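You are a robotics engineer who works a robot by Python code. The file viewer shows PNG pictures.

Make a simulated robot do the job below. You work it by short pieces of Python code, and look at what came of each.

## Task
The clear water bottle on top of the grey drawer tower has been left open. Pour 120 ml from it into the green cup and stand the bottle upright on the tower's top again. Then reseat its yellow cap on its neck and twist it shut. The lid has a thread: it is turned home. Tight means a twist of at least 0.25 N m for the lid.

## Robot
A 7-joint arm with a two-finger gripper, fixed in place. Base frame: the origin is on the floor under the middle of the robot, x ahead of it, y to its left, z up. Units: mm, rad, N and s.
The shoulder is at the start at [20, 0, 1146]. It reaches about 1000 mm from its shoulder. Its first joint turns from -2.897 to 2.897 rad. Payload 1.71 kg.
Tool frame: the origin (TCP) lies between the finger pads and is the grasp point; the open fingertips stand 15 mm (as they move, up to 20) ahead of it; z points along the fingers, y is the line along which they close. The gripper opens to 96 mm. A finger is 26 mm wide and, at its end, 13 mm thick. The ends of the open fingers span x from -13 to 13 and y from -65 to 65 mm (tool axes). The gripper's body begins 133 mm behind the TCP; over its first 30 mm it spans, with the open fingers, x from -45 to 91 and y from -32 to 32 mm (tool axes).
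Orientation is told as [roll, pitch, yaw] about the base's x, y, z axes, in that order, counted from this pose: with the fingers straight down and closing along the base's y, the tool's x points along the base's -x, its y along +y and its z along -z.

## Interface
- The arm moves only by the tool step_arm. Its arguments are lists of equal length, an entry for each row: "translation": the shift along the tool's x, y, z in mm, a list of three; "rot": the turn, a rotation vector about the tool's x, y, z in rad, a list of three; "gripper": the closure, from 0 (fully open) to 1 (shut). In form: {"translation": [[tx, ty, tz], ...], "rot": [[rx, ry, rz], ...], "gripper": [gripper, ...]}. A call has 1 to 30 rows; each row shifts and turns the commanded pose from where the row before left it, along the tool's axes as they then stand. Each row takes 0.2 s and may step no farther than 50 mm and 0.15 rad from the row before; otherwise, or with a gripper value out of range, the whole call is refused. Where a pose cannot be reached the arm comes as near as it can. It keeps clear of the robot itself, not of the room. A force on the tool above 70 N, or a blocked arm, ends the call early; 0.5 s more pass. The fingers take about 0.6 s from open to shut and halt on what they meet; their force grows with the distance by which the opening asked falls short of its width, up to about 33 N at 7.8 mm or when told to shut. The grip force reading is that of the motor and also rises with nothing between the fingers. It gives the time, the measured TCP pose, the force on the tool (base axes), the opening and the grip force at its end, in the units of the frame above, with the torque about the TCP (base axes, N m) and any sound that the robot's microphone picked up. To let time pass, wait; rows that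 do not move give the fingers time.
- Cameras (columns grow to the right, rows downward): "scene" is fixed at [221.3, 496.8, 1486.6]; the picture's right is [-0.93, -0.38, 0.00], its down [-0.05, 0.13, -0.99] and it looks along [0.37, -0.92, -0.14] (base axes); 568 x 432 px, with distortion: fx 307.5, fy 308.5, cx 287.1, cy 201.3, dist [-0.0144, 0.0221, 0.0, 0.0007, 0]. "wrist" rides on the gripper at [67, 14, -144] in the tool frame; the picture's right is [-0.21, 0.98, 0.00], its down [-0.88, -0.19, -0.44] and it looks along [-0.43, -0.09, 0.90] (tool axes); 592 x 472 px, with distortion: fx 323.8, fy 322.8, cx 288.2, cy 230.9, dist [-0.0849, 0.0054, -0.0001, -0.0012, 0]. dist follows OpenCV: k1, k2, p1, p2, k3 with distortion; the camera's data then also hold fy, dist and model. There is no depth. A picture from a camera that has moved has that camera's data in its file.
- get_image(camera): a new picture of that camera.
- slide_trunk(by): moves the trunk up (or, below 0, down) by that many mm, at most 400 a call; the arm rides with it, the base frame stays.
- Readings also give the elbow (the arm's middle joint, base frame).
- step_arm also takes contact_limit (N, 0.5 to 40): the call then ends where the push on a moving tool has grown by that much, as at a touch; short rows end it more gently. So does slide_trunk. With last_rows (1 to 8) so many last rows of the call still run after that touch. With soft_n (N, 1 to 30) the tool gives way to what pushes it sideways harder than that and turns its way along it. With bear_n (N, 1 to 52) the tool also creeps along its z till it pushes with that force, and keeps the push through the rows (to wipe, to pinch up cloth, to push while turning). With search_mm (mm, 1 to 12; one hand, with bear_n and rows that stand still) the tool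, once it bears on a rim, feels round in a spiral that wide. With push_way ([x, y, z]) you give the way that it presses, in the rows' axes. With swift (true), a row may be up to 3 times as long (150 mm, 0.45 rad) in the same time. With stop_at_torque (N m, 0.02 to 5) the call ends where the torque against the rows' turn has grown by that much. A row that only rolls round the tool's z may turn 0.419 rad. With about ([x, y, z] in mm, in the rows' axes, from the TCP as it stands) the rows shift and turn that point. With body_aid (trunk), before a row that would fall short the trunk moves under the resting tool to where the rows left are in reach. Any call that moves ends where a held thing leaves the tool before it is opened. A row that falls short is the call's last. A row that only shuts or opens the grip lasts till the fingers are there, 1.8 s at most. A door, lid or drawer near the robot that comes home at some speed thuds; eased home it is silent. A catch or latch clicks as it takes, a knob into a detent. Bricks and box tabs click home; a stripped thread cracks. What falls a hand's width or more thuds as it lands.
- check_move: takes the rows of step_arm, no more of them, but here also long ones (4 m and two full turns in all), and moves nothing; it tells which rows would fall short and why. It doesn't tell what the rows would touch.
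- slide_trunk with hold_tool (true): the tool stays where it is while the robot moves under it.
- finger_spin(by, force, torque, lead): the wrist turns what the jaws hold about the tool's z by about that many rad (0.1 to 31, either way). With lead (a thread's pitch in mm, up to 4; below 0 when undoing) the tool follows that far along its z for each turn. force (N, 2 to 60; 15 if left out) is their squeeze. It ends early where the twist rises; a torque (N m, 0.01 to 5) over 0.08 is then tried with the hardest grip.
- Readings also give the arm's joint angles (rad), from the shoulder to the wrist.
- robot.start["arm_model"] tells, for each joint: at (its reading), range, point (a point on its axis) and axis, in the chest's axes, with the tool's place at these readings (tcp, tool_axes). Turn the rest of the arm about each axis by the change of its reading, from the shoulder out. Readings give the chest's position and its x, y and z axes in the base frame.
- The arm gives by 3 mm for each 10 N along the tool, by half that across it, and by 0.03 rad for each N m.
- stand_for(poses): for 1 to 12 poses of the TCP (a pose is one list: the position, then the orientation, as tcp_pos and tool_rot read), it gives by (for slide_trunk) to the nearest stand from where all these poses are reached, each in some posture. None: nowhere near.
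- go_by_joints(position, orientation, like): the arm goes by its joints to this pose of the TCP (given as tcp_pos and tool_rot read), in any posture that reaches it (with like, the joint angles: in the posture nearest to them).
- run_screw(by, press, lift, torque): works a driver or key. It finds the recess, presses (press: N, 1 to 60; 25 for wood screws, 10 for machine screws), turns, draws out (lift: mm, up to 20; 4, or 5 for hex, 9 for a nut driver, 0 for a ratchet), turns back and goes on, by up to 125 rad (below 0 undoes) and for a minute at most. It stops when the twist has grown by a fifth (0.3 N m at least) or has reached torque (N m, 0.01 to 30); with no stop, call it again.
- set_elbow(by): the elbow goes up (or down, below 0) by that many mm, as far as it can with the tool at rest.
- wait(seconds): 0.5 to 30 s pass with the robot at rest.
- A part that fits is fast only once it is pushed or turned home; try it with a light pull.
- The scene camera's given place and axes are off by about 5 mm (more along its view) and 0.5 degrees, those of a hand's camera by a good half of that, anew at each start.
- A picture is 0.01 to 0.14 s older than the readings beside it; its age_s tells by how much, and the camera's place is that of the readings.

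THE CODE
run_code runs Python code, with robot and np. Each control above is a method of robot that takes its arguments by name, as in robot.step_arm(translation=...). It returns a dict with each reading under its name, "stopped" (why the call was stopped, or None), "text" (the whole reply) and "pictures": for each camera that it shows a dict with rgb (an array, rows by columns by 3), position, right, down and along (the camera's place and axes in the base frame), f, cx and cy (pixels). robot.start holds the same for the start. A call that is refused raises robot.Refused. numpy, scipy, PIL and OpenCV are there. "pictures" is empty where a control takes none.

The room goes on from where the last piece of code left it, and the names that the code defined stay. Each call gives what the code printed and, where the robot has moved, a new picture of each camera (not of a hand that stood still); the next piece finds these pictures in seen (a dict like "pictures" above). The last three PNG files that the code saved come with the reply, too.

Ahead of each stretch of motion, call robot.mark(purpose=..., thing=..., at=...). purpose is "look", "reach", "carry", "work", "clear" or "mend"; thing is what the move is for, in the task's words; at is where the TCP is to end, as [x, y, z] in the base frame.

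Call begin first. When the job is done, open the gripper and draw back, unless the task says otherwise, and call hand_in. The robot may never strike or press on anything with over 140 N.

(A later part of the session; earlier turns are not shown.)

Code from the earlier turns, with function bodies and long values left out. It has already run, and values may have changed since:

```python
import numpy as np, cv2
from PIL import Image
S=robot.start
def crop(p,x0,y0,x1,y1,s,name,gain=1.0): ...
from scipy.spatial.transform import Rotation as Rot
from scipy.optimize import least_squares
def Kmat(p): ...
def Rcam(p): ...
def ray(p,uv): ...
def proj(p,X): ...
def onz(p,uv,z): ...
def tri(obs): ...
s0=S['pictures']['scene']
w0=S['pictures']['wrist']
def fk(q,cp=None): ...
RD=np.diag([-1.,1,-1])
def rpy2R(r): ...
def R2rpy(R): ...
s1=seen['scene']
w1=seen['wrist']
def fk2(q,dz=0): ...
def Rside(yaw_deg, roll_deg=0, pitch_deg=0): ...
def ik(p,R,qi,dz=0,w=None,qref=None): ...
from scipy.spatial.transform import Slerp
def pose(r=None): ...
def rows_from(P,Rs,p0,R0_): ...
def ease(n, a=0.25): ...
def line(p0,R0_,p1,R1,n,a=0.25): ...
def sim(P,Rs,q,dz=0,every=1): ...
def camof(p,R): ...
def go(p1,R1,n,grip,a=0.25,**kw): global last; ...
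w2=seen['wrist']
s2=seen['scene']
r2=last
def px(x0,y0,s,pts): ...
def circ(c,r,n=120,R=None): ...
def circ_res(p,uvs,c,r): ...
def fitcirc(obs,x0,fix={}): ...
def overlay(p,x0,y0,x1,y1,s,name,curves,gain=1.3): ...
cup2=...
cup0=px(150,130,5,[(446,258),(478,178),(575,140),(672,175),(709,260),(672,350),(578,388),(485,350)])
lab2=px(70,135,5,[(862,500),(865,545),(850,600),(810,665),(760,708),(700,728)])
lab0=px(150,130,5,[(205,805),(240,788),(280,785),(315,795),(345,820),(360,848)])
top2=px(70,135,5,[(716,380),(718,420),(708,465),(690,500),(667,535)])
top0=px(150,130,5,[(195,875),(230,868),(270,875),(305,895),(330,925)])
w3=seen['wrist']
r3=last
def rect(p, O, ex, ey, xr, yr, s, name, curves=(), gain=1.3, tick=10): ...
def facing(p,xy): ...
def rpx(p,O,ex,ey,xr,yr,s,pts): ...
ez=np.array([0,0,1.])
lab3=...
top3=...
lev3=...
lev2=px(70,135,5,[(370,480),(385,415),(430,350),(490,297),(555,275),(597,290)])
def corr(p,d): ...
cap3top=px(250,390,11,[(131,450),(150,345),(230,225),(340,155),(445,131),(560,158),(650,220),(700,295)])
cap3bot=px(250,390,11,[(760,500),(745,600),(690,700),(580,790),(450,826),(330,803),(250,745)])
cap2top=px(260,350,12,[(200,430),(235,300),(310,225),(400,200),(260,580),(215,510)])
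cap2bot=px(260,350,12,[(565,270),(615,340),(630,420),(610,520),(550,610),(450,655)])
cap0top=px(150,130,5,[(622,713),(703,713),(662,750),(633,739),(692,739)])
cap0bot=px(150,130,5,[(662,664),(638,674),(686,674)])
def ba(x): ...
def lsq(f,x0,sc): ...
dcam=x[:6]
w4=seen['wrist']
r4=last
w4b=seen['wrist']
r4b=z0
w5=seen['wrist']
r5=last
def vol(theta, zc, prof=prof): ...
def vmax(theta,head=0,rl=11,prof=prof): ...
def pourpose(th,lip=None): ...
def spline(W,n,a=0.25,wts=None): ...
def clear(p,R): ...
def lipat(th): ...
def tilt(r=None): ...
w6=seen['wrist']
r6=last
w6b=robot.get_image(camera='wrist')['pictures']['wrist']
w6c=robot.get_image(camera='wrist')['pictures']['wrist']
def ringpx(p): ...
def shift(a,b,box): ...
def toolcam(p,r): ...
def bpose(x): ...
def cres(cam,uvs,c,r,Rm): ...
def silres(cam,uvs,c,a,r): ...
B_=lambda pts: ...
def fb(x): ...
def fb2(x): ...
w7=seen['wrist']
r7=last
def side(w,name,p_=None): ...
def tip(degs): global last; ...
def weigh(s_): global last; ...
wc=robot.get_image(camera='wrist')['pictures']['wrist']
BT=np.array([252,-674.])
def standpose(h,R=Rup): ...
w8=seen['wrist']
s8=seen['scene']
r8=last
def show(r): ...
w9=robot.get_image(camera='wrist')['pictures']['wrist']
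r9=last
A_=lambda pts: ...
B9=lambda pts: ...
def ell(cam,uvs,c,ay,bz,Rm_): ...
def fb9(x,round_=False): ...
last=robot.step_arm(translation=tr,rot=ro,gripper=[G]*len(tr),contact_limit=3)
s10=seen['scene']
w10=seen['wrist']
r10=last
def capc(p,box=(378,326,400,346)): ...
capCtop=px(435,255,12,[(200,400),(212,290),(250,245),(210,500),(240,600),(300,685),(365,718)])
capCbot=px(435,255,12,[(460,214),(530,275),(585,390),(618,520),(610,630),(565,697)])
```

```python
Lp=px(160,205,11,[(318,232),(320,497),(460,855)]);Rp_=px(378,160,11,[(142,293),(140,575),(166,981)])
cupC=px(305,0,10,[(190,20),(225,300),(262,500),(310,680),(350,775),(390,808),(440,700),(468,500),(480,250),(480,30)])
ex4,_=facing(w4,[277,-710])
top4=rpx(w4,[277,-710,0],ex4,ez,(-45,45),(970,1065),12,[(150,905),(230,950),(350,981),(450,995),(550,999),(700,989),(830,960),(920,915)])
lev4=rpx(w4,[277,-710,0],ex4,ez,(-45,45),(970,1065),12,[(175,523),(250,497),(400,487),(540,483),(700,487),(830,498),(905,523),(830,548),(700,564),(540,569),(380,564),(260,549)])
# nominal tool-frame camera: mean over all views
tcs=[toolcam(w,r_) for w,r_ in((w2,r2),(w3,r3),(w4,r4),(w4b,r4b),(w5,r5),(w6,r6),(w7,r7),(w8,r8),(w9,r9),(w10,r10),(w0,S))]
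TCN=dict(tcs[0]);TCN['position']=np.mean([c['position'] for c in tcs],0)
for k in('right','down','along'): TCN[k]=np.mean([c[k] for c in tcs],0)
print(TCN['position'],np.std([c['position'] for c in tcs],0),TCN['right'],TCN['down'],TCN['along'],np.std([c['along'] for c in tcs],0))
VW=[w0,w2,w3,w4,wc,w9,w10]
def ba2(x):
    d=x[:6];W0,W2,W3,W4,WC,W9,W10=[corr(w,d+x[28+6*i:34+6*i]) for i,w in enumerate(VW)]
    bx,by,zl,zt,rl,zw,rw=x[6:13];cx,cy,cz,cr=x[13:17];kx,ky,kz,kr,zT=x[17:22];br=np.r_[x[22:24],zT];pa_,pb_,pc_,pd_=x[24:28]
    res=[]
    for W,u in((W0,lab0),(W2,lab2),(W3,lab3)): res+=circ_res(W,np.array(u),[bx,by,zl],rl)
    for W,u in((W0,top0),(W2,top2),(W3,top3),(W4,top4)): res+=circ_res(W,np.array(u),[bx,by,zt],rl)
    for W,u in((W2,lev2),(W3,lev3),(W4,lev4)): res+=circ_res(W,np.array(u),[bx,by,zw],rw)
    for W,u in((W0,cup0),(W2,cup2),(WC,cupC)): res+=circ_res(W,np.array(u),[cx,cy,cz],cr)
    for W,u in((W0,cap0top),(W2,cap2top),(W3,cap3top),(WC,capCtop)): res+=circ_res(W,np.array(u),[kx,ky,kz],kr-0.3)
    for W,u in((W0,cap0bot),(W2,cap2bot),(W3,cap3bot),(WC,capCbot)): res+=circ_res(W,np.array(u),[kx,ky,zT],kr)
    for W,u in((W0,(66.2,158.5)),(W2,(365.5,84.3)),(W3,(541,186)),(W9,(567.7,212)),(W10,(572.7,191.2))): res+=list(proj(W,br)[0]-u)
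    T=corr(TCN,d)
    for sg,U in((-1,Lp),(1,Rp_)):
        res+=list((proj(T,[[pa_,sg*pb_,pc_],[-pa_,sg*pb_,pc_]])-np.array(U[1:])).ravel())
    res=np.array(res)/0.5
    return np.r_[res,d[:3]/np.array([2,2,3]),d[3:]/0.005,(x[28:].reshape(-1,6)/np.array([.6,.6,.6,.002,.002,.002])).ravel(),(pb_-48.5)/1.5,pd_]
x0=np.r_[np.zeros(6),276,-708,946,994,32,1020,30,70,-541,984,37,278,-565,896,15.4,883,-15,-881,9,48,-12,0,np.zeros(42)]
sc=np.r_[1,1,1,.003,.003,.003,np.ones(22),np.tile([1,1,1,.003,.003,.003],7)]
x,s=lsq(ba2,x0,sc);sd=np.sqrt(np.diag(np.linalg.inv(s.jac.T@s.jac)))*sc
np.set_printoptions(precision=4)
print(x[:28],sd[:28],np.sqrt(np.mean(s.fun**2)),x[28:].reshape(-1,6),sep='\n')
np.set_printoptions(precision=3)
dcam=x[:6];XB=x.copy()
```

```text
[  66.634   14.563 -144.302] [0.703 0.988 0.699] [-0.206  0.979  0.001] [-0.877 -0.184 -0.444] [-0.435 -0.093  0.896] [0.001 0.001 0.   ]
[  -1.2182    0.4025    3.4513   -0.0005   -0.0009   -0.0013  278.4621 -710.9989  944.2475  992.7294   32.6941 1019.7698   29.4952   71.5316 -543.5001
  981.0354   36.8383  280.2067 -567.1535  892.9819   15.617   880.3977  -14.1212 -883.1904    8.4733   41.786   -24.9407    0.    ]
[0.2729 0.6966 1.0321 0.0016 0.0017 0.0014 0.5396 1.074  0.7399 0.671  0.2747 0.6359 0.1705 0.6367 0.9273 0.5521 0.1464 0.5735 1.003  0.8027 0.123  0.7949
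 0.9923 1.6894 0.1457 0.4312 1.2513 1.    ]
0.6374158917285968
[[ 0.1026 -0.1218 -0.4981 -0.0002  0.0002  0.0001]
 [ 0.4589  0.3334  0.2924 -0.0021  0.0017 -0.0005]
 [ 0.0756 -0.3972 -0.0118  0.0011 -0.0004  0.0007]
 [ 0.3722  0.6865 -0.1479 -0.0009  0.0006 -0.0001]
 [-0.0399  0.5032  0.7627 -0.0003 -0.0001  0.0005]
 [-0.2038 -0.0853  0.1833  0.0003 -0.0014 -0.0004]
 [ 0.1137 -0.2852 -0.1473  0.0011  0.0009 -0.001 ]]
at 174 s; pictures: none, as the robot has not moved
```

```python
def ba3(x):
    r_=ba2(x);n=len(r_)
    k=n-(6+42+2)  # end of picture residuals
    T=corr(TCN,x[:6]);ex_=[]
    for i in range(3):
        o1,d1=ray(T,Lp[i]);o2,d2=ray(T,Rp_[i]);o2=o2*[1,-1,1];d2=d2*[1,-1,1]
        nn=np.cross(d1,d2);ex_.append((o1-o2)@nn/np.linalg.norm(nn)/0.3)
    return np.r_[r_[:k-8],r_[k:-2],ex_,x[24:28]-XB[24:28]]
x,s=lsq(ba3,XB,sc);sd=np.sqrt(np.diag(np.linalg.inv(s.jac.T@s.jac)))*sc
np.set_printoptions(precision=4)
print(x[:24],sd[:24],np.sqrt(np.mean(s.fun**2)),sep='\n');np.set_printoptions(precision=3)
for d in(x[:6],XB[:6]):
    T=corr(TCN,d);print(T['position'])
    for i in range(3):
        o,d1=ray(T,Lp[i]);o,d2=ray(T,Rp_[i])
        print([( (o+d1*(z-o[2])/d1[2]).round(1).tolist(),(o+d2*(z-o[2])/d2[2]).round(1).tolist()) for z in(-25,-12,0,8)])
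XB3=x.copy()
```

```text
[  -0.3948    1.2377    4.0166    0.001    -0.0007   -0.0007  277.9731 -710.7036  943.5889  991.9998   32.5835 1019.0023   29.4436   71.7193 -543.1296
  980.3557   36.7693  279.7622 -567.0653  892.5716   15.5665  880.0089  -14.3706 -882.7066]
[0.6097 0.7239 1.057  0.0017 0.0017 0.0013 0.7286 1.1075 0.7547 0.6918 0.2734 0.6611 0.1713 0.7107 0.9655 0.6105 0.1474 0.6998 1.0109 0.8116 0.1233 0.8032
 1.1358 1.6857]
0.5495100975890652
[  63.885   13.577 -141.254]
[([18.1, -37.1, -25.0], [18.3, 43.3, -25.0]), ([13.0, -42.8, -12.0], [13.2, 46.6, -12.0]), ([8.3, -48.0, 0.0], [8.5, 49.7, 0.0]), ([5.1, -51.5, 8.0], [5.3, 51.7, 8.0])]
[([7.5, -40.9, -25.0], [7.7, 42.4, -25.0]), ([1.2, -46.9, -12.0], [1.4, 45.7, -12.0]), ([-4.6, -52.6, 0.0], [-4.4, 48.6, 0.0]), ([-8.4, -56.3, 8.0], [-8.3, 50.6, 8.0])]
[([-9.2, -41.0, -25.0], [-9.4, 42.3, -25.0]), ([-17.4, -47.1, -12.0], [-17.5, 45.5, -12.0]), ([-25.0, -52.7, 0.0], [-25.1, 48.5, 0.0]), ([-30.0, -56.5, 8.0], [-30.1, 50.4, 8.0])]
[  65.032   12.977 -141.39 ]
[([19.0, -37.9, -25.0], [19.2, 42.7, -25.0]), ([13.9, -43.6, -12.0], [14.1, 46.0, -12.0]), ([9.1, -48.8, 0.0], [9.4, 49.0, 0.0]), ([6.0, -52.3, 8.0], [6.2, 51.1, 8.0])]
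[([8.4, -41.6, -25.0], [8.6, 41.8, -25.0]), ([2.1, -47.7, -12.0], [2.3, 45.1, -12.0]), ([-3.8, -53.4, 0.0], [-3.6, 48.0, 0.0]), ([-7.7, -57.1, 8.0], [-7.5, 50.0, 8.0])]
[([-8.4, -41.8, -25.0], [-8.5, 41.7, -25.0]), ([-16.7, -47.9, -12.0], [-16.7, 44.9, -12.0]), ([-24.2, -53.5, 0.0], [-24.3, 47.9, 0.0]), ([-29.3, -57.3, 8.0], [-29.3, 49.8, 8.0])]
at 174 s; pictures: none, as the robot has not moved
```

```python
dcam=XB[:6].copy();dcam[:]=(XB[:6]*2+XB3[:6])/3
ZT=880.3;CAP=np.array([280.1,-567.1,892.8]);CUP=np.array([71.6,-543.3,980.7])
def fk2(q,dz=0):
    p,R,pts,axs=fk(q);d=np.array([0,0,dz]);return p+d,R,pts+d,axs
print(fk2(np.array(last['joint angles']))[0],last['tcp_pos'])
def box(xr,yr,zr,st=10):
    return np.array(np.meshgrid(*[np.linspace(a,b,int((b-a)/st)+2) for a,b in(xr,yr,zr)])).reshape(3,-1).T
def handpts(gap):
    f=box((-13,13),(gap/2,gap/2+17),(-133,19));return np.vstack([f,f*[1,-1,1],box((-52,95),(-34,34),(-165,-133)),box((-50,50),(-50,50),(-300,-165),20)])
def hclear(p,R,gap):
    X=handpts(gap)@R.T+p;h=X[:,2]-ZT
    rb_=np.interp(h,[0,135,190,213],[32.7,32.7,15,16]);dr=np.linalg.norm(X[:,:2]-BT,axis=1)-rb_
    d=np.where(h>213,np.hypot(np.maximum(dr,0),h-213),dr)
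    dc=np.linalg.norm(X[:,:2]-CUP[:2],axis=1)-37;dc=np.where(X[:,2]>CUP[2],np.hypot(np.maximum(dc,0),X[:,2]-CUP[2]),dc)
    return dict(bottle=round(d.min()),cup=round(dc.min()),wall=round(392-X[:,0].max()),top=round(h.min()))
BT=np.array([254.,-675.])
pa,Ra=pose();Rtop=RD.copy()
sl=Slerp([0,1],Rot.from_matrix([Ra,Rtop]))
W=[[*pa,0],[*(pa-Ra[:,2]*35+[0,0,2]),0.04],[250,-590,1016,0.2],[258,-567,1010,0.5],[272,-565,985,0.83],[280,-567,950,1]]
Q=spline(W,28,0.18,[1,1,1,330])
Pc=[q_[:3] for q_ in Q];Rc=[sl(min(1,max(0,q_[3]))).as_matrix() for q_ in Q]
q=np.array(last['joint angles'])
for i,(p_,R_) in enumerate(zip(Pc,Rc)):
    q,e=ik(p_,R_,q);print(i,Q[i].round(2),hclear(p_,R_,90 if i<10 else 60),q.round(2),fk2(q)[2][3].round(),fk2(q)[2][5].round())
```

```text
[ 237.786 -667.879 1012.087] [254.4, -667.6, 1006.3]
0 [ 253.66 -663.55 1006.61    0.  ] {'bottle': 10, 'cup': 67, 'wall': 74, 'top': 77} [ 0.85  1.01 -0.34  1.98 -2.76  1.27  0.25] [ 249. -280. 1328.] [ 218. -409. 1015.]
1 [ 252.33 -656.44 1007.16    0.01] {'bottle': 11, 'cup': 68, 'wall': 75, 'top': 78} [ 0.84  1.   -0.34  2.01 -2.74  1.27  0.26] [ 249. -277. 1332.] [ 218. -402. 1018.]
2 [ 250.65 -646.65 1007.99    0.02] {'bottle': 12, 'cup': 69, 'wall': 77, 'top': 81} [ 0.83  0.99 -0.33  2.04 -2.72  1.28  0.26] [ 250. -272. 1338.] [ 220. -392. 1022.]
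3 [ 249.43 -635.12 1009.13    0.04] {'bottle': 16, 'cup': 72, 'wall': 78, 'top': 84} [ 0.82  0.96 -0.31  2.07 -2.69  1.27  0.26] [ 250. -266. 1346.] [ 224. -380. 1028.]
4 [ 249.41 -623.   1010.77    0.06] {'bottle': 22, 'cup': 77, 'wall': 78, 'top': 89} [ 0.81  0.93 -0.29  2.1  -2.64  1.24  0.26] [ 250. -257. 1358.] [ 232. -368. 1038.]
5 [ 249.51 -611.44 1012.79    0.1 ] {'bottle': 29, 'cup': 82, 'wall': 79, 'top': 96} [ 0.79  0.89 -0.27  2.12 -2.58  1.19  0.26] [ 248. -247. 1372.] [ 242. -357. 1051.]
6 [ 249.68 -601.16 1014.66    0.14] {'bottle': 34, 'cup': 86, 'wall': 77, 'top': 104} [ 0.78  0.84 -0.24  2.14 -2.5   1.12  0.25] [ 244. -236. 1386.] [ 254. -349. 1066.]
7 [ 249.89 -592.96 1015.84    0.18] {'bottle': 38, 'cup': 88, 'wall': 63, 'top': 104} [ 0.77  0.8  -0.22  2.14 -2.41  1.05  0.23] [ 240. -226. 1399.] [ 265. -345. 1081.]
8 [ 250.2  -587.2  1015.94    0.22] {'bottle': 40, 'cup': 89, 'wall': 49, 'top': 101} [ 0.77  0.77 -0.21  2.12 -2.32  0.97  0.2 ] [ 236. -219. 1409.] [ 275. -344. 1096.]
9 [ 250.93 -582.07 1015.55    0.27] {'bottle': 41, 'cup': 88, 'wall': 36, 'top': 98} [ 0.76  0.74 -0.19  2.1  -2.22  0.89  0.16] [ 231. -212. 1418.] [ 286. -346. 1111.]
10 [ 252.04 -577.41 1014.83    0.31] {'bottle': 40, 'cup': 101, 'wall': 23, 'top': 100} [ 0.76  0.71 -0.18  2.08 -2.1   0.82  0.1 ] [ 226. -207. 1426.] [ 295. -350. 1126.]
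11 [ 253.42 -573.4  1013.85    0.36] {'bottle': 40, 'cup': 100, 'wall': 12, 'top': 97} [ 0.77  0.69 -0.17  2.04 -1.96  0.75  0.03] [ 221. -203. 1433.] [ 304. -356. 1141.]
12 [ 254.97 -570.21 1012.65    0.41] {'bottle': 39, 'cup': 101, 'wall': 2, 'top': 95} [ 0.78  0.67 -0.15  2.   -1.8   0.69 -0.07] [ 215. -201. 1438.] [ 312. -365. 1157.]
13 [ 256.58 -568.   1011.3     0.46] {'bottle': 38, 'cup': 102, 'wall': -5, 'top': 93} [ 0.81  0.66 -0.12  1.95 -1.63  0.65 -0.19] [ 207. -203. 1441.] [ 318. -376. 1171.]
14 [ 258.14 -566.95 1009.86    0.5 ] {'bottle': 35, 'cup': 104, 'wall': -10, 'top': 91} [ 0.86  0.65 -0.07  1.9  -1.46  0.64 -0.32] [ 198. -209. 1443.] [ 323. -389. 1184.]
15 [ 259.81 -566.46 1007.99    0.55] {'bottle': 32, 'cup': 108, 'wall': -13, 'top': 89} [ 0.92  0.65 -0.01  1.85 -1.3   0.65 -0.44] [ 187. -218. 1443.] [ 326. -404. 1196.]
16 [ 261.68 -566.03 1005.46    0.6 ] {'bottle': 29, 'cup': 112, 'wall': -13, 'top': 87} [ 0.98  0.65  0.05  1.8  -1.16  0.67 -0.54] [ 176. -228. 1442.] [ 327. -420. 1206.]
17 [ 263.69 -565.67 1002.34    0.65] {'bottle': 28, 'cup': 116, 'wall': -12, 'top': 85} [ 1.04  0.67  0.12  1.74 -1.03  0.7  -0.63] [ 165. -239. 1439.] [ 327. -436. 1215.]
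18 [ 265.79 -565.38  998.68    0.69] {'bottle': 27, 'cup': 121, 'wall': -8, 'top': 82} [ 1.1   0.68  0.18  1.69 -0.91  0.74 -0.7 ] [ 155. -250. 1434.] [ 325. -453. 1222.]
19 [ 267.92 -565.17  994.52    0.74] {'bottle': 27, 'cup': 127, 'wall': -3, 'top': 80} [ 1.15  0.71  0.23  1.63 -0.81  0.78 -0.75] [ 145. -261. 1428.] [ 322. -471. 1227.]
20 [ 270.01 -565.04  989.94    0.79] {'bottle': 27, 'cup': 132, 'wall': 5, 'top': 77} [ 1.2   0.73  0.27  1.58 -0.72  0.82 -0.79] [ 136. -273. 1421.] [ 318. -488. 1230.]
21 [ 272.01 -565.    984.97    0.83] {'bottle': 27, 'cup': 138, 'wall': 14, 'top': 75} [ 1.25  0.76  0.31  1.53 -0.65  0.86 -0.82] [ 128. -284. 1413.] [ 312. -504. 1231.]
22 [ 273.94 -565.15  978.8     0.87] {'bottle': 28, 'cup': 143, 'wall': 24, 'top': 71} [ 1.28  0.79  0.35  1.49 -0.58  0.89 -0.84] [ 121. -295. 1404.] [ 305. -520. 1230.]
23 [ 275.86 -565.56  970.9     0.91] {'bottle': 28, 'cup': 148, 'wall': 35, 'top': 65} [ 1.32  0.82  0.38  1.44 -0.52  0.92 -0.86] [ 114. -306. 1394.] [ 298. -535. 1225.]
24 [ 277.46 -566.05  963.26    0.95] {'bottle': 29, 'cup': 143, 'wall': 45, 'top': 60} [ 1.34  0.85  0.4   1.41 -0.47  0.94 -0.86] [ 108. -315. 1384.] [ 291. -548. 1219.]
25 [ 278.69 -566.48  956.99    0.97] {'bottle': 29, 'cup': 136, 'wall': 53, 'top': 56} [ 1.36  0.88  0.41  1.38 -0.44  0.96 -0.87] [ 104. -322. 1377.] [ 286. -557. 1214.]
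26 [ 279.53 -566.81  952.52    0.99] {'bottle': 29, 'cup': 131, 'wall': 58, 'top': 53} [ 1.37  0.89  0.42  1.36 -0.42  0.97 -0.87] [ 101. -326. 1371.] [ 282. -564. 1209.]
27 [ 280. -567.  950.    1.] {'bottle': 30, 'cup': 128, 'wall': 60, 'top': 51} [ 1.38  0.9   0.43  1.35 -0.4   0.97 -0.87] [  99. -329. 1368.] [ 280. -567. 1207.]
at 174 s; pictures: none, as the robot has not moved
```

```python
TL=Rot.from_rotvec([0,0.0167,0]).as_matrix()
def fk2(q,dz=0):
    p,R,pts,axs=fk(q);d=np.array([0,0,dz]);return TL@(p+d),TL@R,(pts+d)@TL.T,axs@TL.T
print(fk2(np.array(last['joint angles']))[0],last['tcp_pos'])
W=[[*pa,0],[*(pa-Ra[:,2]*35+[0,0,2]),0.04],[236,-588,1016,0.18],[205,-566,1015,0.5],[243,-564,990,0.83],[280,-567,950,1]]
Q=spline(W,28,0.18,[1,1,1,330])
Pc=[q_[:3] for q_ in Q];Rc=[sl(min(1,max(0,q_[3]))).as_matrix() for q_ in Q]
q=np.array(last['joint angles'])
for i,(p_,R_) in enumerate(zip(Pc,Rc)):
    q,e=ik(p_,R_,q);print(i,Q[i].round(2),hclear(p_,R_,90 if i<10 else 60),q.round(2),fk2(q)[2][3].round(),fk2(q)[2][5].round())
tr,ro=rows_from(Pc,Rc,pa,Ra)
print(robot.check_move(translation=tr,rot=ro,gripper=[0.1]*len(tr))['text'])
```

```text
[ 254.654 -667.879 1007.975] [254.4, -667.6, 1006.3]
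0 [ 253.93 -663.36 1006.62    0.  ] {'bottle': 10, 'cup': 68, 'wall': 74, 'top': 77} [ 0.88  1.   -0.35  2.01 -2.79  1.29  0.29] [ 262. -284. 1328.] [ 218. -409. 1015.]
1 [ 253.02 -655.91 1007.21    0.01] {'bottle': 10, 'cup': 69, 'wall': 74, 'top': 79} [ 0.87  0.99 -0.34  2.03 -2.78  1.29  0.29] [ 263. -281. 1332.] [ 219. -401. 1018.]
2 [ 251.58 -645.63 1008.1     0.02] {'bottle': 12, 'cup': 71, 'wall': 76, 'top': 81} [ 0.86  0.97 -0.33  2.07 -2.76  1.29  0.29] [ 263. -275. 1339.] [ 221. -391. 1022.]
3 [ 249.47 -633.4  1009.33    0.04] {'bottle': 17, 'cup': 73, 'wall': 78, 'top': 84} [ 0.85  0.94 -0.32  2.11 -2.73  1.28  0.3 ] [ 263. -269. 1348.] [ 225. -378. 1029.]
4 [ 246.56 -619.68 1011.22    0.07] {'bottle': 22, 'cup': 75, 'wall': 81, 'top': 90} [ 0.84  0.91 -0.3   2.15 -2.68  1.26  0.31] [ 262. -260. 1361.] [ 230. -365. 1039.]
5 [ 243.25 -606.41 1013.45    0.1 ] {'bottle': 28, 'cup': 77, 'wall': 85, 'top': 97} [ 0.82  0.86 -0.28  2.18 -2.62  1.21  0.31] [ 259. -249. 1376.] [ 237. -353. 1053.]
6 [ 239.62 -595.21 1015.29    0.14] {'bottle': 34, 'cup': 76, 'wall': 86, 'top': 105} [ 0.82  0.82 -0.26  2.2  -2.56  1.14  0.31] [ 254. -239. 1391.] [ 245. -344. 1068.]
7 [ 235.78 -587.7  1016.      0.18] {'bottle': 37, 'cup': 74, 'wall': 76, 'top': 104} [ 0.81  0.77 -0.24  2.21 -2.49  1.07  0.3 ] [ 249. -230. 1404.] [ 251. -340. 1082.]
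8 [ 230.99 -582.55 1015.97    0.23] {'bottle': 37, 'cup': 70, 'wall': 67, 'top': 101} [ 0.82  0.74 -0.22  2.21 -2.42  0.99  0.29] [ 242. -223. 1415.] [ 257. -340. 1097.]
9 [ 225.1  -577.92 1015.9     0.27] {'bottle': 37, 'cup': 63, 'wall': 60, 'top': 98} [ 0.82  0.7  -0.21  2.2  -2.35  0.9   0.27] [ 234. -216. 1427.] [ 261. -343. 1113.]
10 [ 218.87 -573.9  1015.78    0.32] {'bottle': 37, 'cup': 70, 'wall': 54, 'top': 100} [ 0.83  0.66 -0.21  2.18 -2.25  0.8   0.23] [ 226. -209. 1437.] [ 264. -348. 1130.]
11 [ 213.03 -570.59 1015.61    0.37] {'bottle': 38, 'cup': 62, 'wall': 50, 'top': 99} [ 0.83  0.63 -0.22  2.16 -2.14  0.7   0.17] [ 218. -203. 1446.] [ 266. -356. 1147.]
12 [ 208.32 -568.09 1015.41    0.42] {'bottle': 39, 'cup': 56, 'wall': 47, 'top': 97} [ 0.84  0.6  -0.22  2.12 -1.99  0.6   0.08] [ 212. -198. 1453.] [ 267. -367. 1164.]
13 [ 205.49 -566.48 1015.16    0.47] {'bottle': 39, 'cup': 53, 'wall': 45, 'top': 96} [ 0.85  0.58 -0.23  2.08 -1.81  0.53 -0.05] [ 205. -196. 1458.] [ 268. -379. 1179.]
14 [ 205.24 -565.78 1014.76    0.52] {'bottle': 38, 'cup': 53, 'wall': 42, 'top': 96} [ 0.89  0.57 -0.19  2.03 -1.58  0.49 -0.24] [ 195. -198. 1461.] [ 270. -393. 1194.]
15 [ 207.57 -565.31 1013.26    0.57] {'bottle': 37, 'cup': 57, 'wall': 40, 'top': 94} [ 0.97  0.56 -0.11  1.98 -1.34  0.5  -0.43] [ 181. -206. 1463.] [ 273. -409. 1206.]
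16 [ 211.94 -564.9  1010.63    0.62] {'bottle': 34, 'cup': 63, 'wall': 38, 'top': 92} [ 1.05  0.57 -0.01  1.91 -1.14  0.54 -0.59] [ 167. -217. 1462.] [ 277. -425. 1217.]
17 [ 217.82 -564.56 1007.07    0.67] {'bottle': 33, 'cup': 72, 'wall': 36, 'top': 90} [ 1.13  0.59  0.08  1.85 -0.98  0.59 -0.71] [ 155. -229. 1458.] [ 279. -443. 1225.]
18 [ 224.68 -564.29 1002.8     0.72] {'bottle': 31, 'cup': 82, 'wall': 36, 'top': 87} [ 1.2   0.61  0.15  1.78 -0.85  0.65 -0.79] [ 145. -242. 1452.] [ 282. -460. 1231.]
19 [ 231.98 -564.11  998.01    0.76] {'bottle': 30, 'cup': 92, 'wall': 38, 'top': 84} [ 1.25  0.64  0.21  1.72 -0.74  0.7  -0.85] [ 137. -254. 1444.] [ 283. -478. 1234.]
20 [ 239.2  -564.01  992.91    0.81] {'bottle': 29, 'cup': 103, 'wall': 40, 'top': 81} [ 1.29  0.67  0.26  1.66 -0.65  0.75 -0.89] [ 130. -266. 1436.] [ 283. -494. 1236.]
21 [ 245.96 -564.04  987.51    0.85] {'bottle': 28, 'cup': 113, 'wall': 45, 'top': 78} [ 1.33  0.7   0.3   1.6  -0.57  0.8  -0.91] [ 125. -277. 1427.] [ 283. -510. 1236.]
22 [ 253.22 -564.38  980.52    0.89] {'bottle': 28, 'cup': 124, 'wall': 49, 'top': 73} [ 1.35  0.74  0.33  1.55 -0.51  0.84 -0.92] [ 120. -289. 1417.] [ 282. -524. 1233.]
23 [ 261.11 -565.    972.01    0.92] {'bottle': 28, 'cup': 135, 'wall': 53, 'top': 67} [ 1.37  0.78  0.36  1.5  -0.46  0.88 -0.93] [ 117. -300. 1405.] [ 281. -539. 1227.]
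24 [ 268.18 -565.7   963.92    0.95] {'bottle': 28, 'cup': 138, 'wall': 57, 'top': 61} [ 1.39  0.81  0.37  1.46 -0.41  0.91 -0.93] [ 115. -310. 1394.] [ 280. -550. 1220.]
25 [ 273.79 -566.3   957.34    0.98] {'bottle': 29, 'cup': 133, 'wall': 59, 'top': 56} [ 1.39  0.84  0.39  1.42 -0.39  0.92 -0.93] [ 114. -317. 1386.] [ 280. -558. 1214.]
26 [ 277.76 -566.75  952.65    0.99] {'bottle': 29, 'cup': 130, 'wall': 60, 'top': 53} [ 1.4   0.86  0.39  1.4  -0.37  0.94 -0.93] [ 114. -321. 1379.] [ 280. -564. 1210.]
27 [ 280. -567.  950.    1.] {'bottle': 30, 'cup': 128, 'wall': 60, 'top': 51} [ 1.4   0.87  0.4   1.39 -0.36  0.94 -0.92] [ 113. -324. 1376.] [ 280. -567. 1207.]
every row is in reach
at 174 s; pictures: scene, wrist
```

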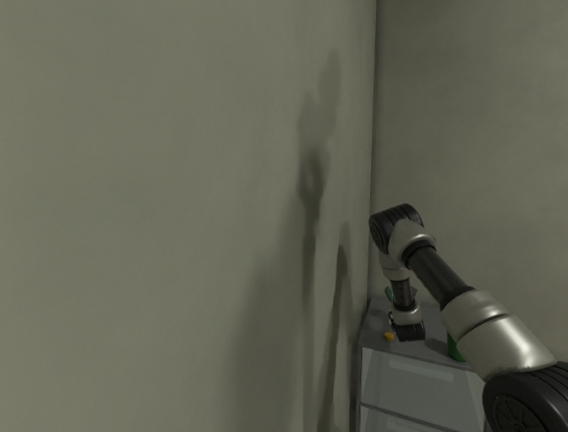

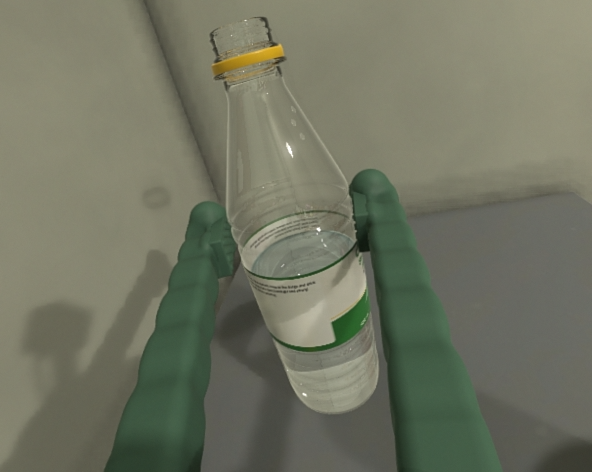

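```python
robot.mark(purpose='clear',thing='clear water bottle',at=Pc[8].tolist())
last=robot.step_arm(translation=[[0,0,0]]*2,rot=[[0,0,0]]*2,gripper=[0.3,0.04]);show(last)
w11=robot.get_image(camera='wrist')['pictures']['wrist'];r11=last;Image.fromarray(w11['rgb']).save('a.png')
assert last['finger_gap']>85
pa,Ra=pose()
tr,ro=rows_from(Pc[:9],Rc[:9],pa,Ra)
last=robot.step_arm(translation=tr,rot=ro,gripper=[0.04]*9);show(last)
```

```text
{'t': 174.7, 'tcp_pos': [253.1, -668.6, 1007.4], 'tool_rot': [-0.962, 1.519, 0.753], 'wrist_force': [-1.0, 0.9, -0.3], 'mean force': [-0.26, 0.2, -0.35], 'torque': [0.03, 0.01, 0.01], 'finger_gap': 92.0, 'grip_force': 0.1, 'joint angles': [0.88, 1.005, -0.353, 1.997, -2.8, 1.283, 0.284], 'elbow': [239.1, -284.2, 1332.2], 'chest position': [19.1, 0.6, 1145.0], 'trunk travel left (down, up)': [-225.0, 161.0], 'stopped': None}
["joints allow a turn about the tool's z of: [3.142, -4.538]"]
{'t': 177.0, 'tcp_pos': [232.1, -581.0, 1015.4], 'tool_rot': [-0.712, 1.134, 0.703], 'wrist_force': [0.8, 0.5, -0.4], 'torque': [0.03, -0.01, -0.04], 'finger_gap': 92.0, 'grip_force': 0.1, 'joint angles': [0.813, 0.731, -0.222, 2.204, -2.416, 0.983, 0.279], 'elbow': [217.9, -221.4, 1419.7], 'chest position': [18.9, 0.7, 1145.0], 'trunk travel left (down, up)': [-225.0, 161.0], 'stopped': None}
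["joints allow a turn about the tool's z of: [4.014, -4.189]"]
at 177 s; pictures: scene, wrist, a.png
```

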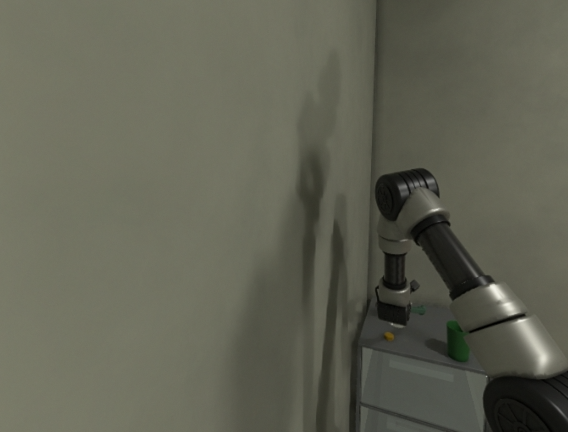

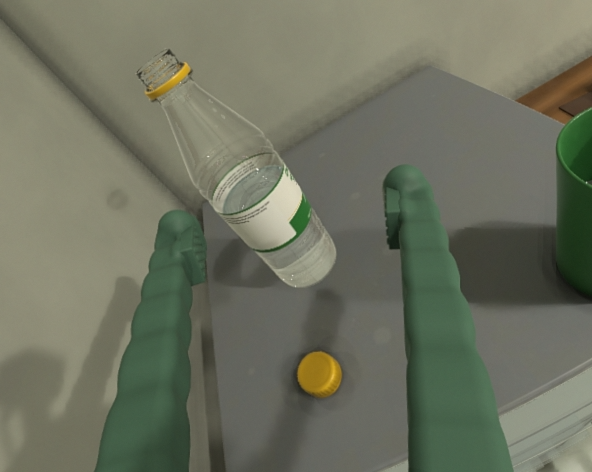

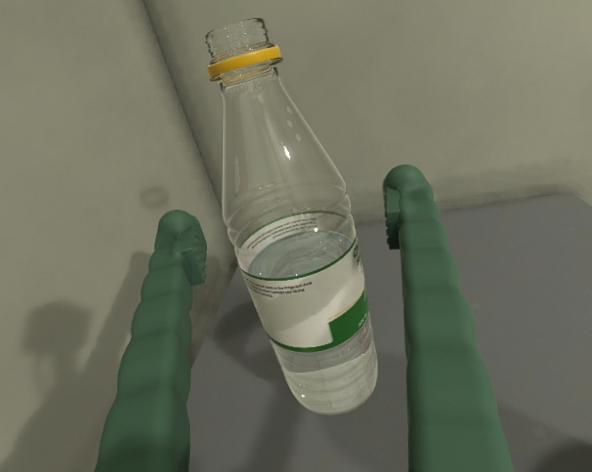

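```python
w12=seen['wrist'];r12=last
pa,Ra=pose()
Qr=Q[8:];Qn=spline(Qr,22,0.15,[1,1,1,330])
Pn=[q_[:3] for q_ in Qn];Rn=[sl(min(1,max(0,q_[3]))).as_matrix() for q_ in Qn]
tr,ro=rows_from(Pn,Rn,pa,Ra);print(max(np.linalg.norm(ro,axis=1)))
robot.mark(purpose='reach',thing='yellow cap',at=[280,-567,902])
last=robot.step_arm(translation=tr,rot=ro,gripper=[0.04]*3+[0.48]*19);show(last)
```

```text
0.09701081369973513
{'t': 181.7, 'tcp_pos': [278.2, -570.7, 951.7], 'tool_rot': [-0.004, 0.003, -0.007], 'wrist_force': [0.2, 0.6, -1.2], 'torque': [0.03, 0.01, -0.03], 'finger_gap': 50.0, 'grip_force': 0.0, 'joint angles': [1.36, 0.86, 0.325, 1.382, -0.29, 0.937, -0.963], 'elbow': [100.8, -319.3, 1382.9], 'chest position': [18.9, 0.7, 1145.0], 'trunk travel left (down, up)': [-225.0, 161.0], 'stopped': None}
["joints allow a turn about the tool's z of: [4.712, -2.443]"]
at 182 s; pictures: scene, wrist
```

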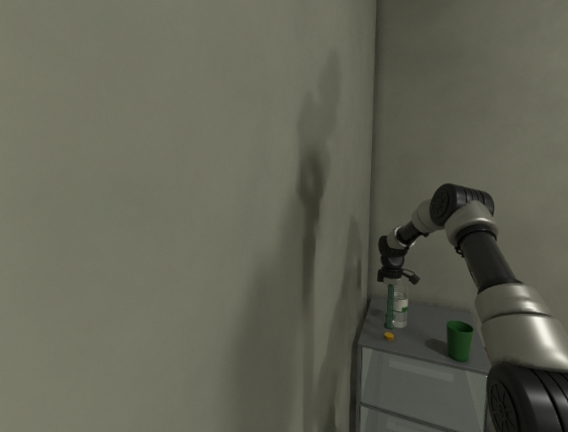

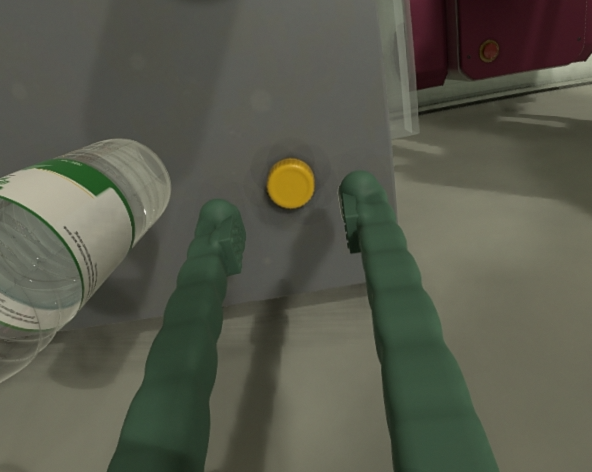

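```python
w13=seen['wrist'];r13=last;s13=seen['scene']
W13=corr(w13,dcam);W12=corr(w12,dcam);W11=corr(w11,dcam)
overlay(W13,255,145,330,220,12,'a.png',[circ(CAP,15.3,60),circ([CAP[0],CAP[1],ZT],15.6,60)],1.2)
p,R=pose()
cur=[circ([BT[0],BT[1],ZT+h],r_,80) for h,r_ in((1,31),(63.7,32.6),(112.2,32.6),(197,15.5),(201.3,15.5),(213,11.5))]
overlay(W12,120,35,350,300,4,'b.png',cur,1.2)
crop(w13,185,160,400,290,5,'c.png',1.7)
```

```text
at 182 s; pictures: a.png, b.png, c.png
```

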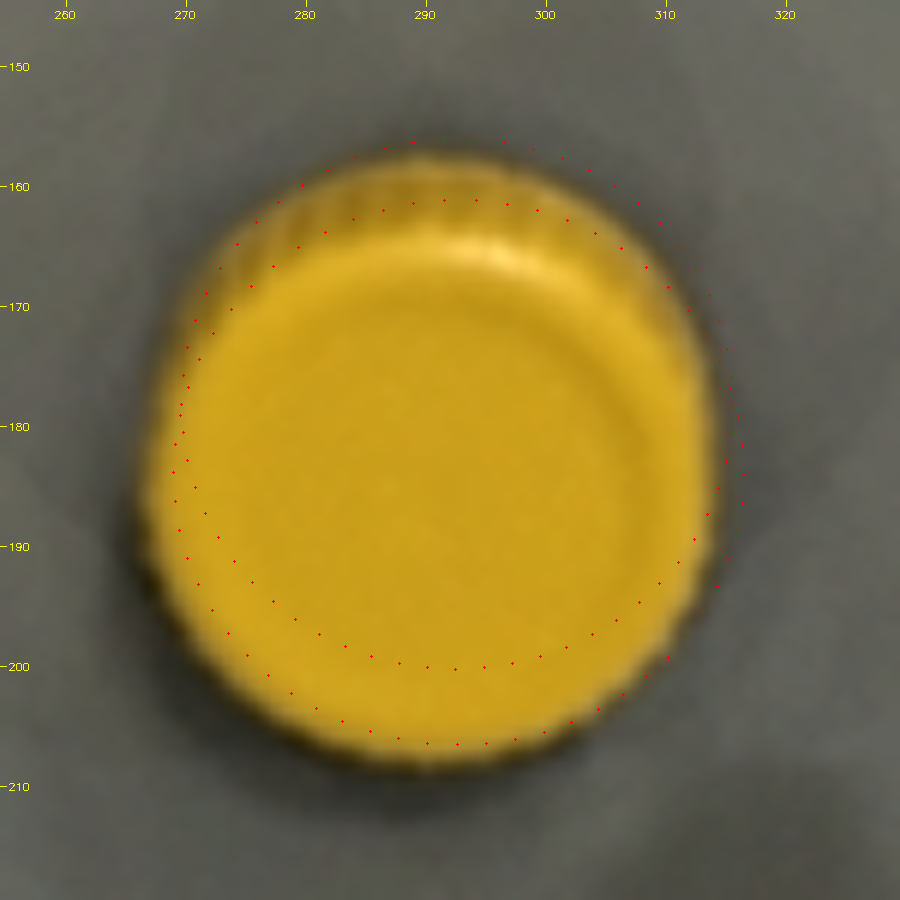

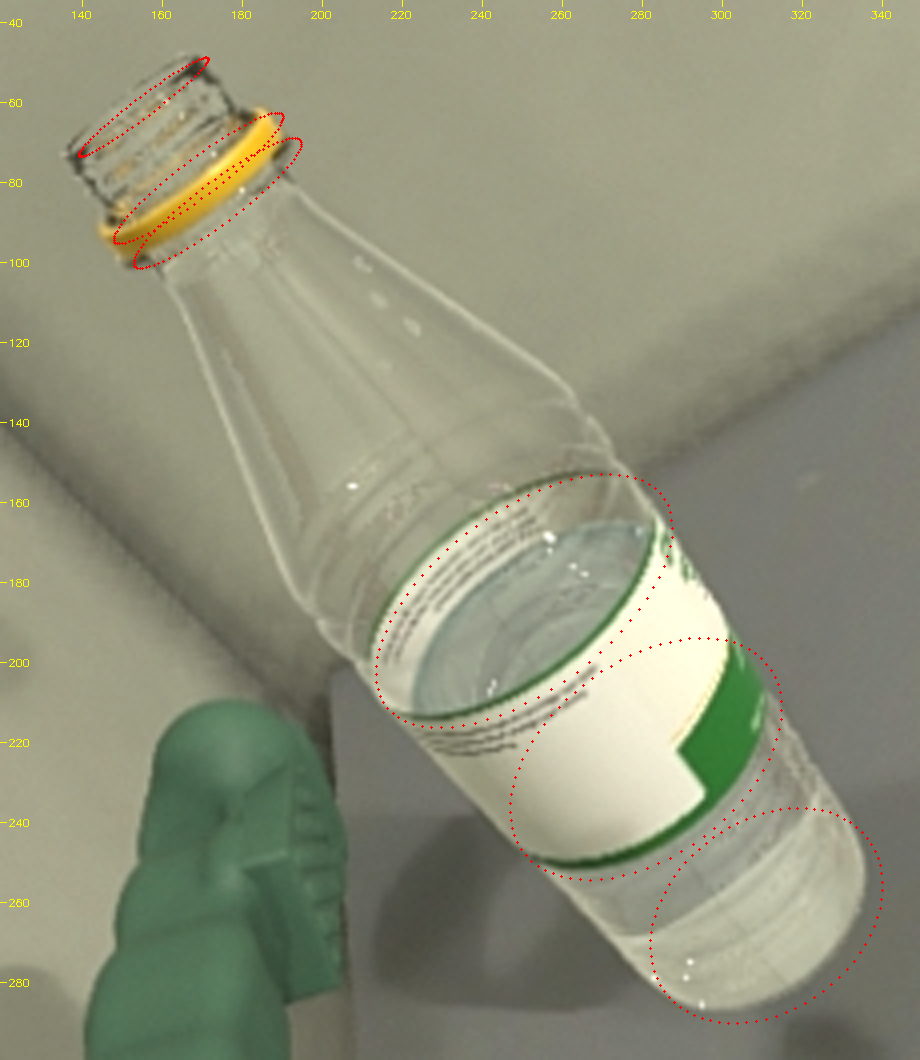

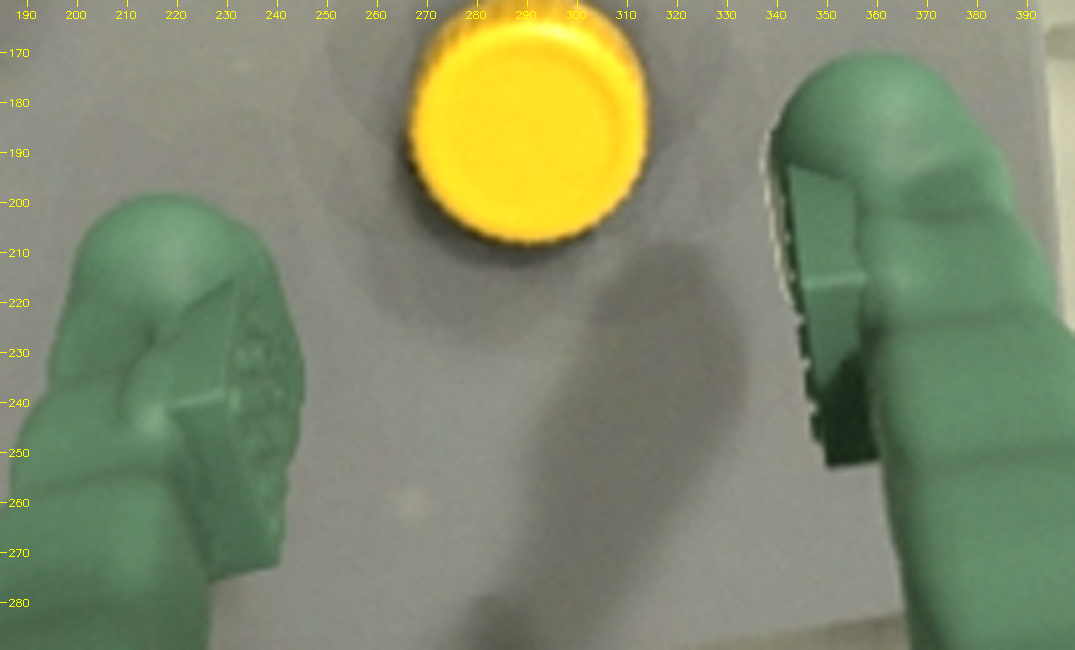

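```python
T=corr(TCN,dcam)
def padz(L,R_):
    def f(x): return np.r_[(proj(T,[[8.45,-x[0],x[1]],[-8.45,-x[0],x[1]]])-np.array(L)).ravel(),(proj(T,[[8.45,x[0],x[1]],[-8.45,x[0],x[1]]])-np.array(R_)).ravel()]
    s=least_squares(f,[30,-20]);return s.x,s.fun
print(padz(Lp[1:],Rp_[1:]));print(padz(px(185,160,5,[(228,399),(279,565)]),px(185,160,5,[(805,287),(828,466)])))
def worldcam(r):
    P,R=pose(r);c=dict(T);c['position']=P+R@T['position']
    for k in('right','down','along'): c[k]=R@T[k]
    return c
c13top=px(255,145,12,[(138,500),(165,610),(240,710),(340,757),(440,768),(560,738),(660,660),(712,540)])
c13bot=px(255,145,12,[(230,250),(320,180),(430,156),(540,175),(640,240)])
for W in(W13,worldcam(r13)):
    s=least_squares(lambda x:np.r_[circ_res(W,np.array(c13top),[x[0],x[1],CAP[2]],x[2]),circ_res(W,np.array(c13bot),[x[0],x[1],ZT],x[2]+0.1)],[280,-568,15.5],diff_step=1e-5);print(s.x,np.std(s.fun))
crop(w13,0,130,180,340,5,'a.png',1.3)
crop(w11,195,5,300,100,9,'b.png',1.3)
crop(w12,125,35,205,110,12,'c.png',1.3)
```

```text
(array([ 41.589, -25.389]), array([-1.007, -0.141, -0.563,  0.064, -0.874,  0.155, -0.502, -0.081]))
(array([ 24.172, -22.67 ]), array([-1.385, -0.315, -0.557, -0.246, -1.071,  0.415, -0.559,  0.123]))
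[ 280.922 -568.841   15.646] 0.3143111292716536
[ 279.112 -570.671   15.695] 0.3126761851225151
at 182 s; pictures: a.png, b.png, c.png
```

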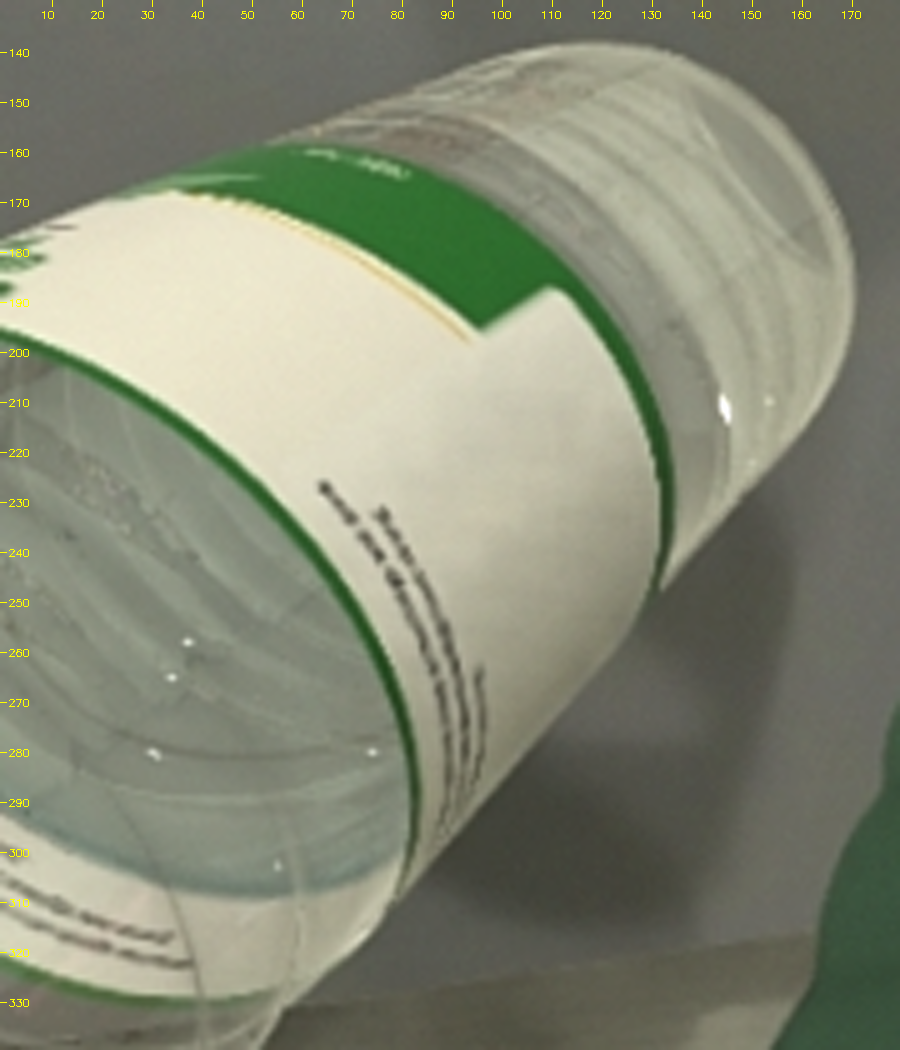

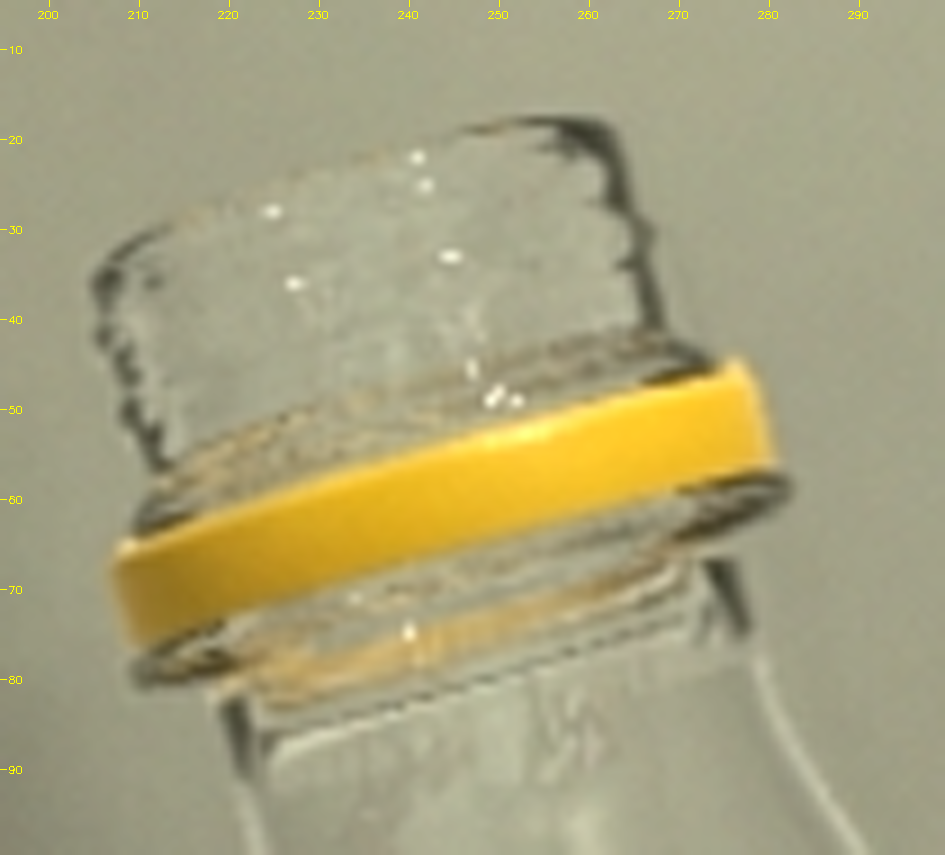

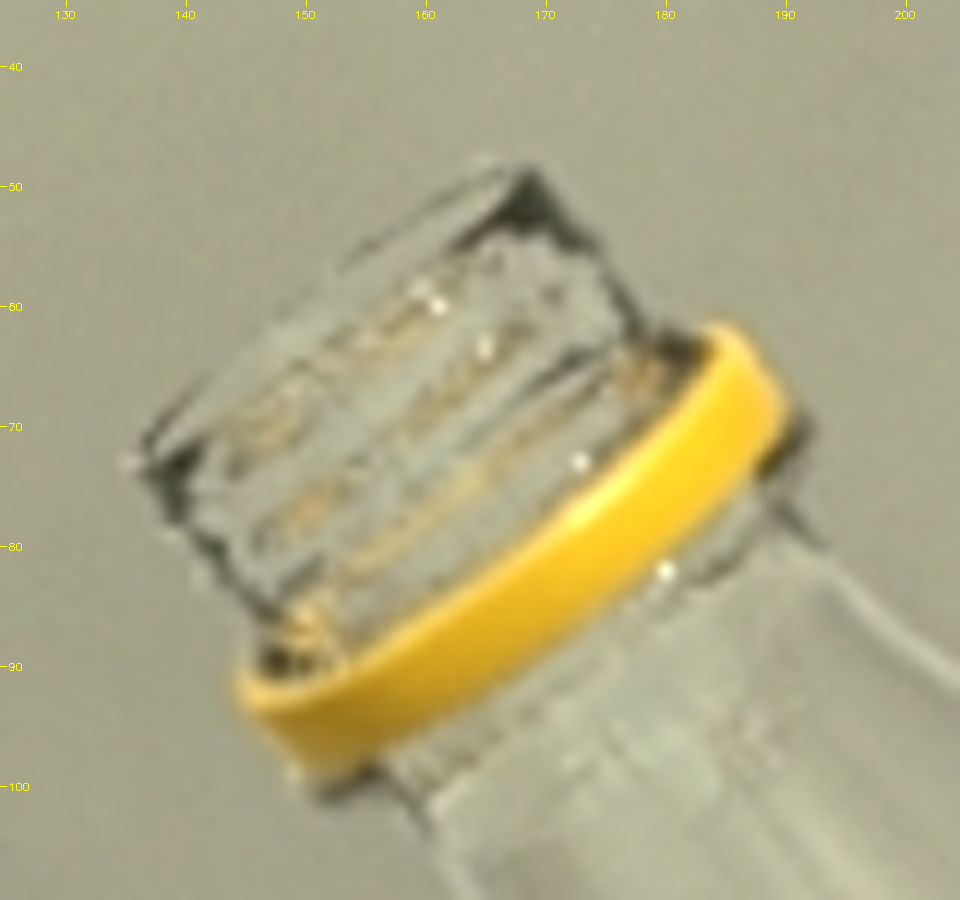

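```python
lt13=px(0,130,5,[(10,337),(100,375),(200,442),(290,530),(360,640),(405,750),(415,820),(250,1002),(150,1000),(50,982)])
lb13=px(0,130,5,[(260,143),(350,147),(450,180),(550,250),(620,335),(662,430),(673,510),(665,575)])
lt12=px(120,35,4,[(372,660),(400,705),(440,718),(500,703),(560,668),(610,620),(645,560),(657,520),(590,472),(520,487),(450,535),(400,590)])
rt12=px(125,35,12,[(240,685),(270,702),(330,680),(420,622),(520,540),(620,445),(690,365),(715,328)])
rb12=px(125,35,12,[(330,775),(380,762),(470,705),(570,630),(680,530),(750,465),(785,410)])
rt11=px(195,5,9,[(130,543),(220,506),(350,462),(500,420),(640,387),(725,368)])
rb11=px(195,5,9,[(150,645),(230,620),(360,575),(500,535),(650,497),(750,475)])
rs11=px(195,5,9,[(118,595),(765,415)])
mo11=px(195,5,9,[(110,262),(160,228),(330,172),(470,130),(550,118),(595,122)])
def fB(x):
    bx,by,zt,zl,z0_,z1_,zm,rr_=x
    return np.r_[circ_res(W13,np.array(lt13),[bx,by,zt],32.6),circ_res(W13,np.array(lb13),[bx,by,zl],32.6),circ_res(W12,np.array(lt12),[bx,by,zt],32.6),
      circ_res(W12,np.array(rt12),[bx,by,z1_],rr_),circ_res(W12,np.array(rb12),[bx,by,z0_],rr_),circ_res(W11,np.array(rt11),[bx,by,z1_],rr_),circ_res(W11,np.array(rb11),[bx,by,z0_],rr_),
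      silres(W11,rs11,np.array([bx,by,z1_]),ez,rr_),circ_res(W11,np.array(mo11),[bx,by,zm],11.8)]
xB,s=lsq(fB,np.array([255,-677,992.5,944,1078,1082,1094,15.5]),np.ones(8));print(xB,np.std(s.fun),s.fun.round(1))
g_=robot.get_image(camera='wrist');print({k:v for k,v in g_.items() if k!='pictures'});print(g_['pictures']['wrist']['position'],w13['position'])
def pose_cam(w):
    R=Rcam(w)@Rcam(TCN).T;return np.array(w['position'])-R@TCN['position'],R
print(pose_cam(w13)[0],R2rpy(pose_cam(w13)[1]))
```

```text
[ 256.784 -680.306  992.214  943.184 1078.85  1083.241 1094.681   15.681] 0.7468295980704017 [-0.7 -0.2 -0.1 -0.3 -1.3 -0.3  0.8  1.2 -0.1  0.5 -1.1 -0.9 -0.3  0.   0.1  0.2  0.5  1.3 -2.1 -2.6  0.1  0.9  1.1  0.8  0.1  1.1 -0.2  0.3 -0.7 -1.3 -1.3
  0.4  0.9  0.7  0.1 -0.6 -1.  -0.7  0.2  0.8  0.5  0.2 -0.3  0.2  0.5 -0.3  0.1  0.4  0.3  0.1  0.4  0.1 -0.   0.5  0.5  0.2 -0.1 -0.8  0.8 -0.7 -0.  -0.5
  0.4  0.5  0.5]
{'stopped': None, 'text': 'taken', 'taken': ''}
[ 213.8 -553.5 1095.5] [ 213.8 -553.5 1095.5]
[ 280.101 -568.945  951.137] [-0.003  0.002 -0.006]
at 182 s; pictures: none, as the robot has not moved
```

```python
NECK=np.array([256.8,-680.3,1094.5]);BT=NECK[:2].copy()
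def go2(p1,R1,n,grip,a=0.3,**kw):
    global last
    pa,Ra=pose_cam(robot.get_image(camera='wrist')['pictures']['wrist'])
    P_,R_=line(pa,Ra,np.array(p1,float),R1,n,a);tr,ro=rows_from(P_,R_,pa,Ra)
    last=robot.step_arm(translation=tr,rot=ro,gripper=list(grip) if hasattr(grip,'__len__') else [grip]*n,**kw);show(last);return last
robot.mark(purpose='reach',thing='yellow cap',at=[280.9,-568.8,901.5])
_=go2([280.9,-568.8,901.6],Rtop,7,0.48)
```

```text
{'t': 183.4, 'tcp_pos': [282.0, -569.2, 900.1], 'tool_rot': [0.002, -0.003, 0.004], 'wrist_force': [-0.3, 0.4, 0.4], 'torque': [0.02, 0.02, -0.04], 'finger_gap': 50.0, 'grip_force': 0.0, 'joint angles': [1.349, 0.935, 0.309, 1.393, -0.305, 0.852, -0.962], 'elbow': [109.1, -336.1, 1356.1], 'chest position': [19.1, 0.5, 1145.0], 'trunk travel left (down, up)': [-225.0, 161.0], 'stopped': None}
["joints allow a turn about the tool's z of: [4.712, -2.443]"]
at 183 s; pictures: scene, wrist
```

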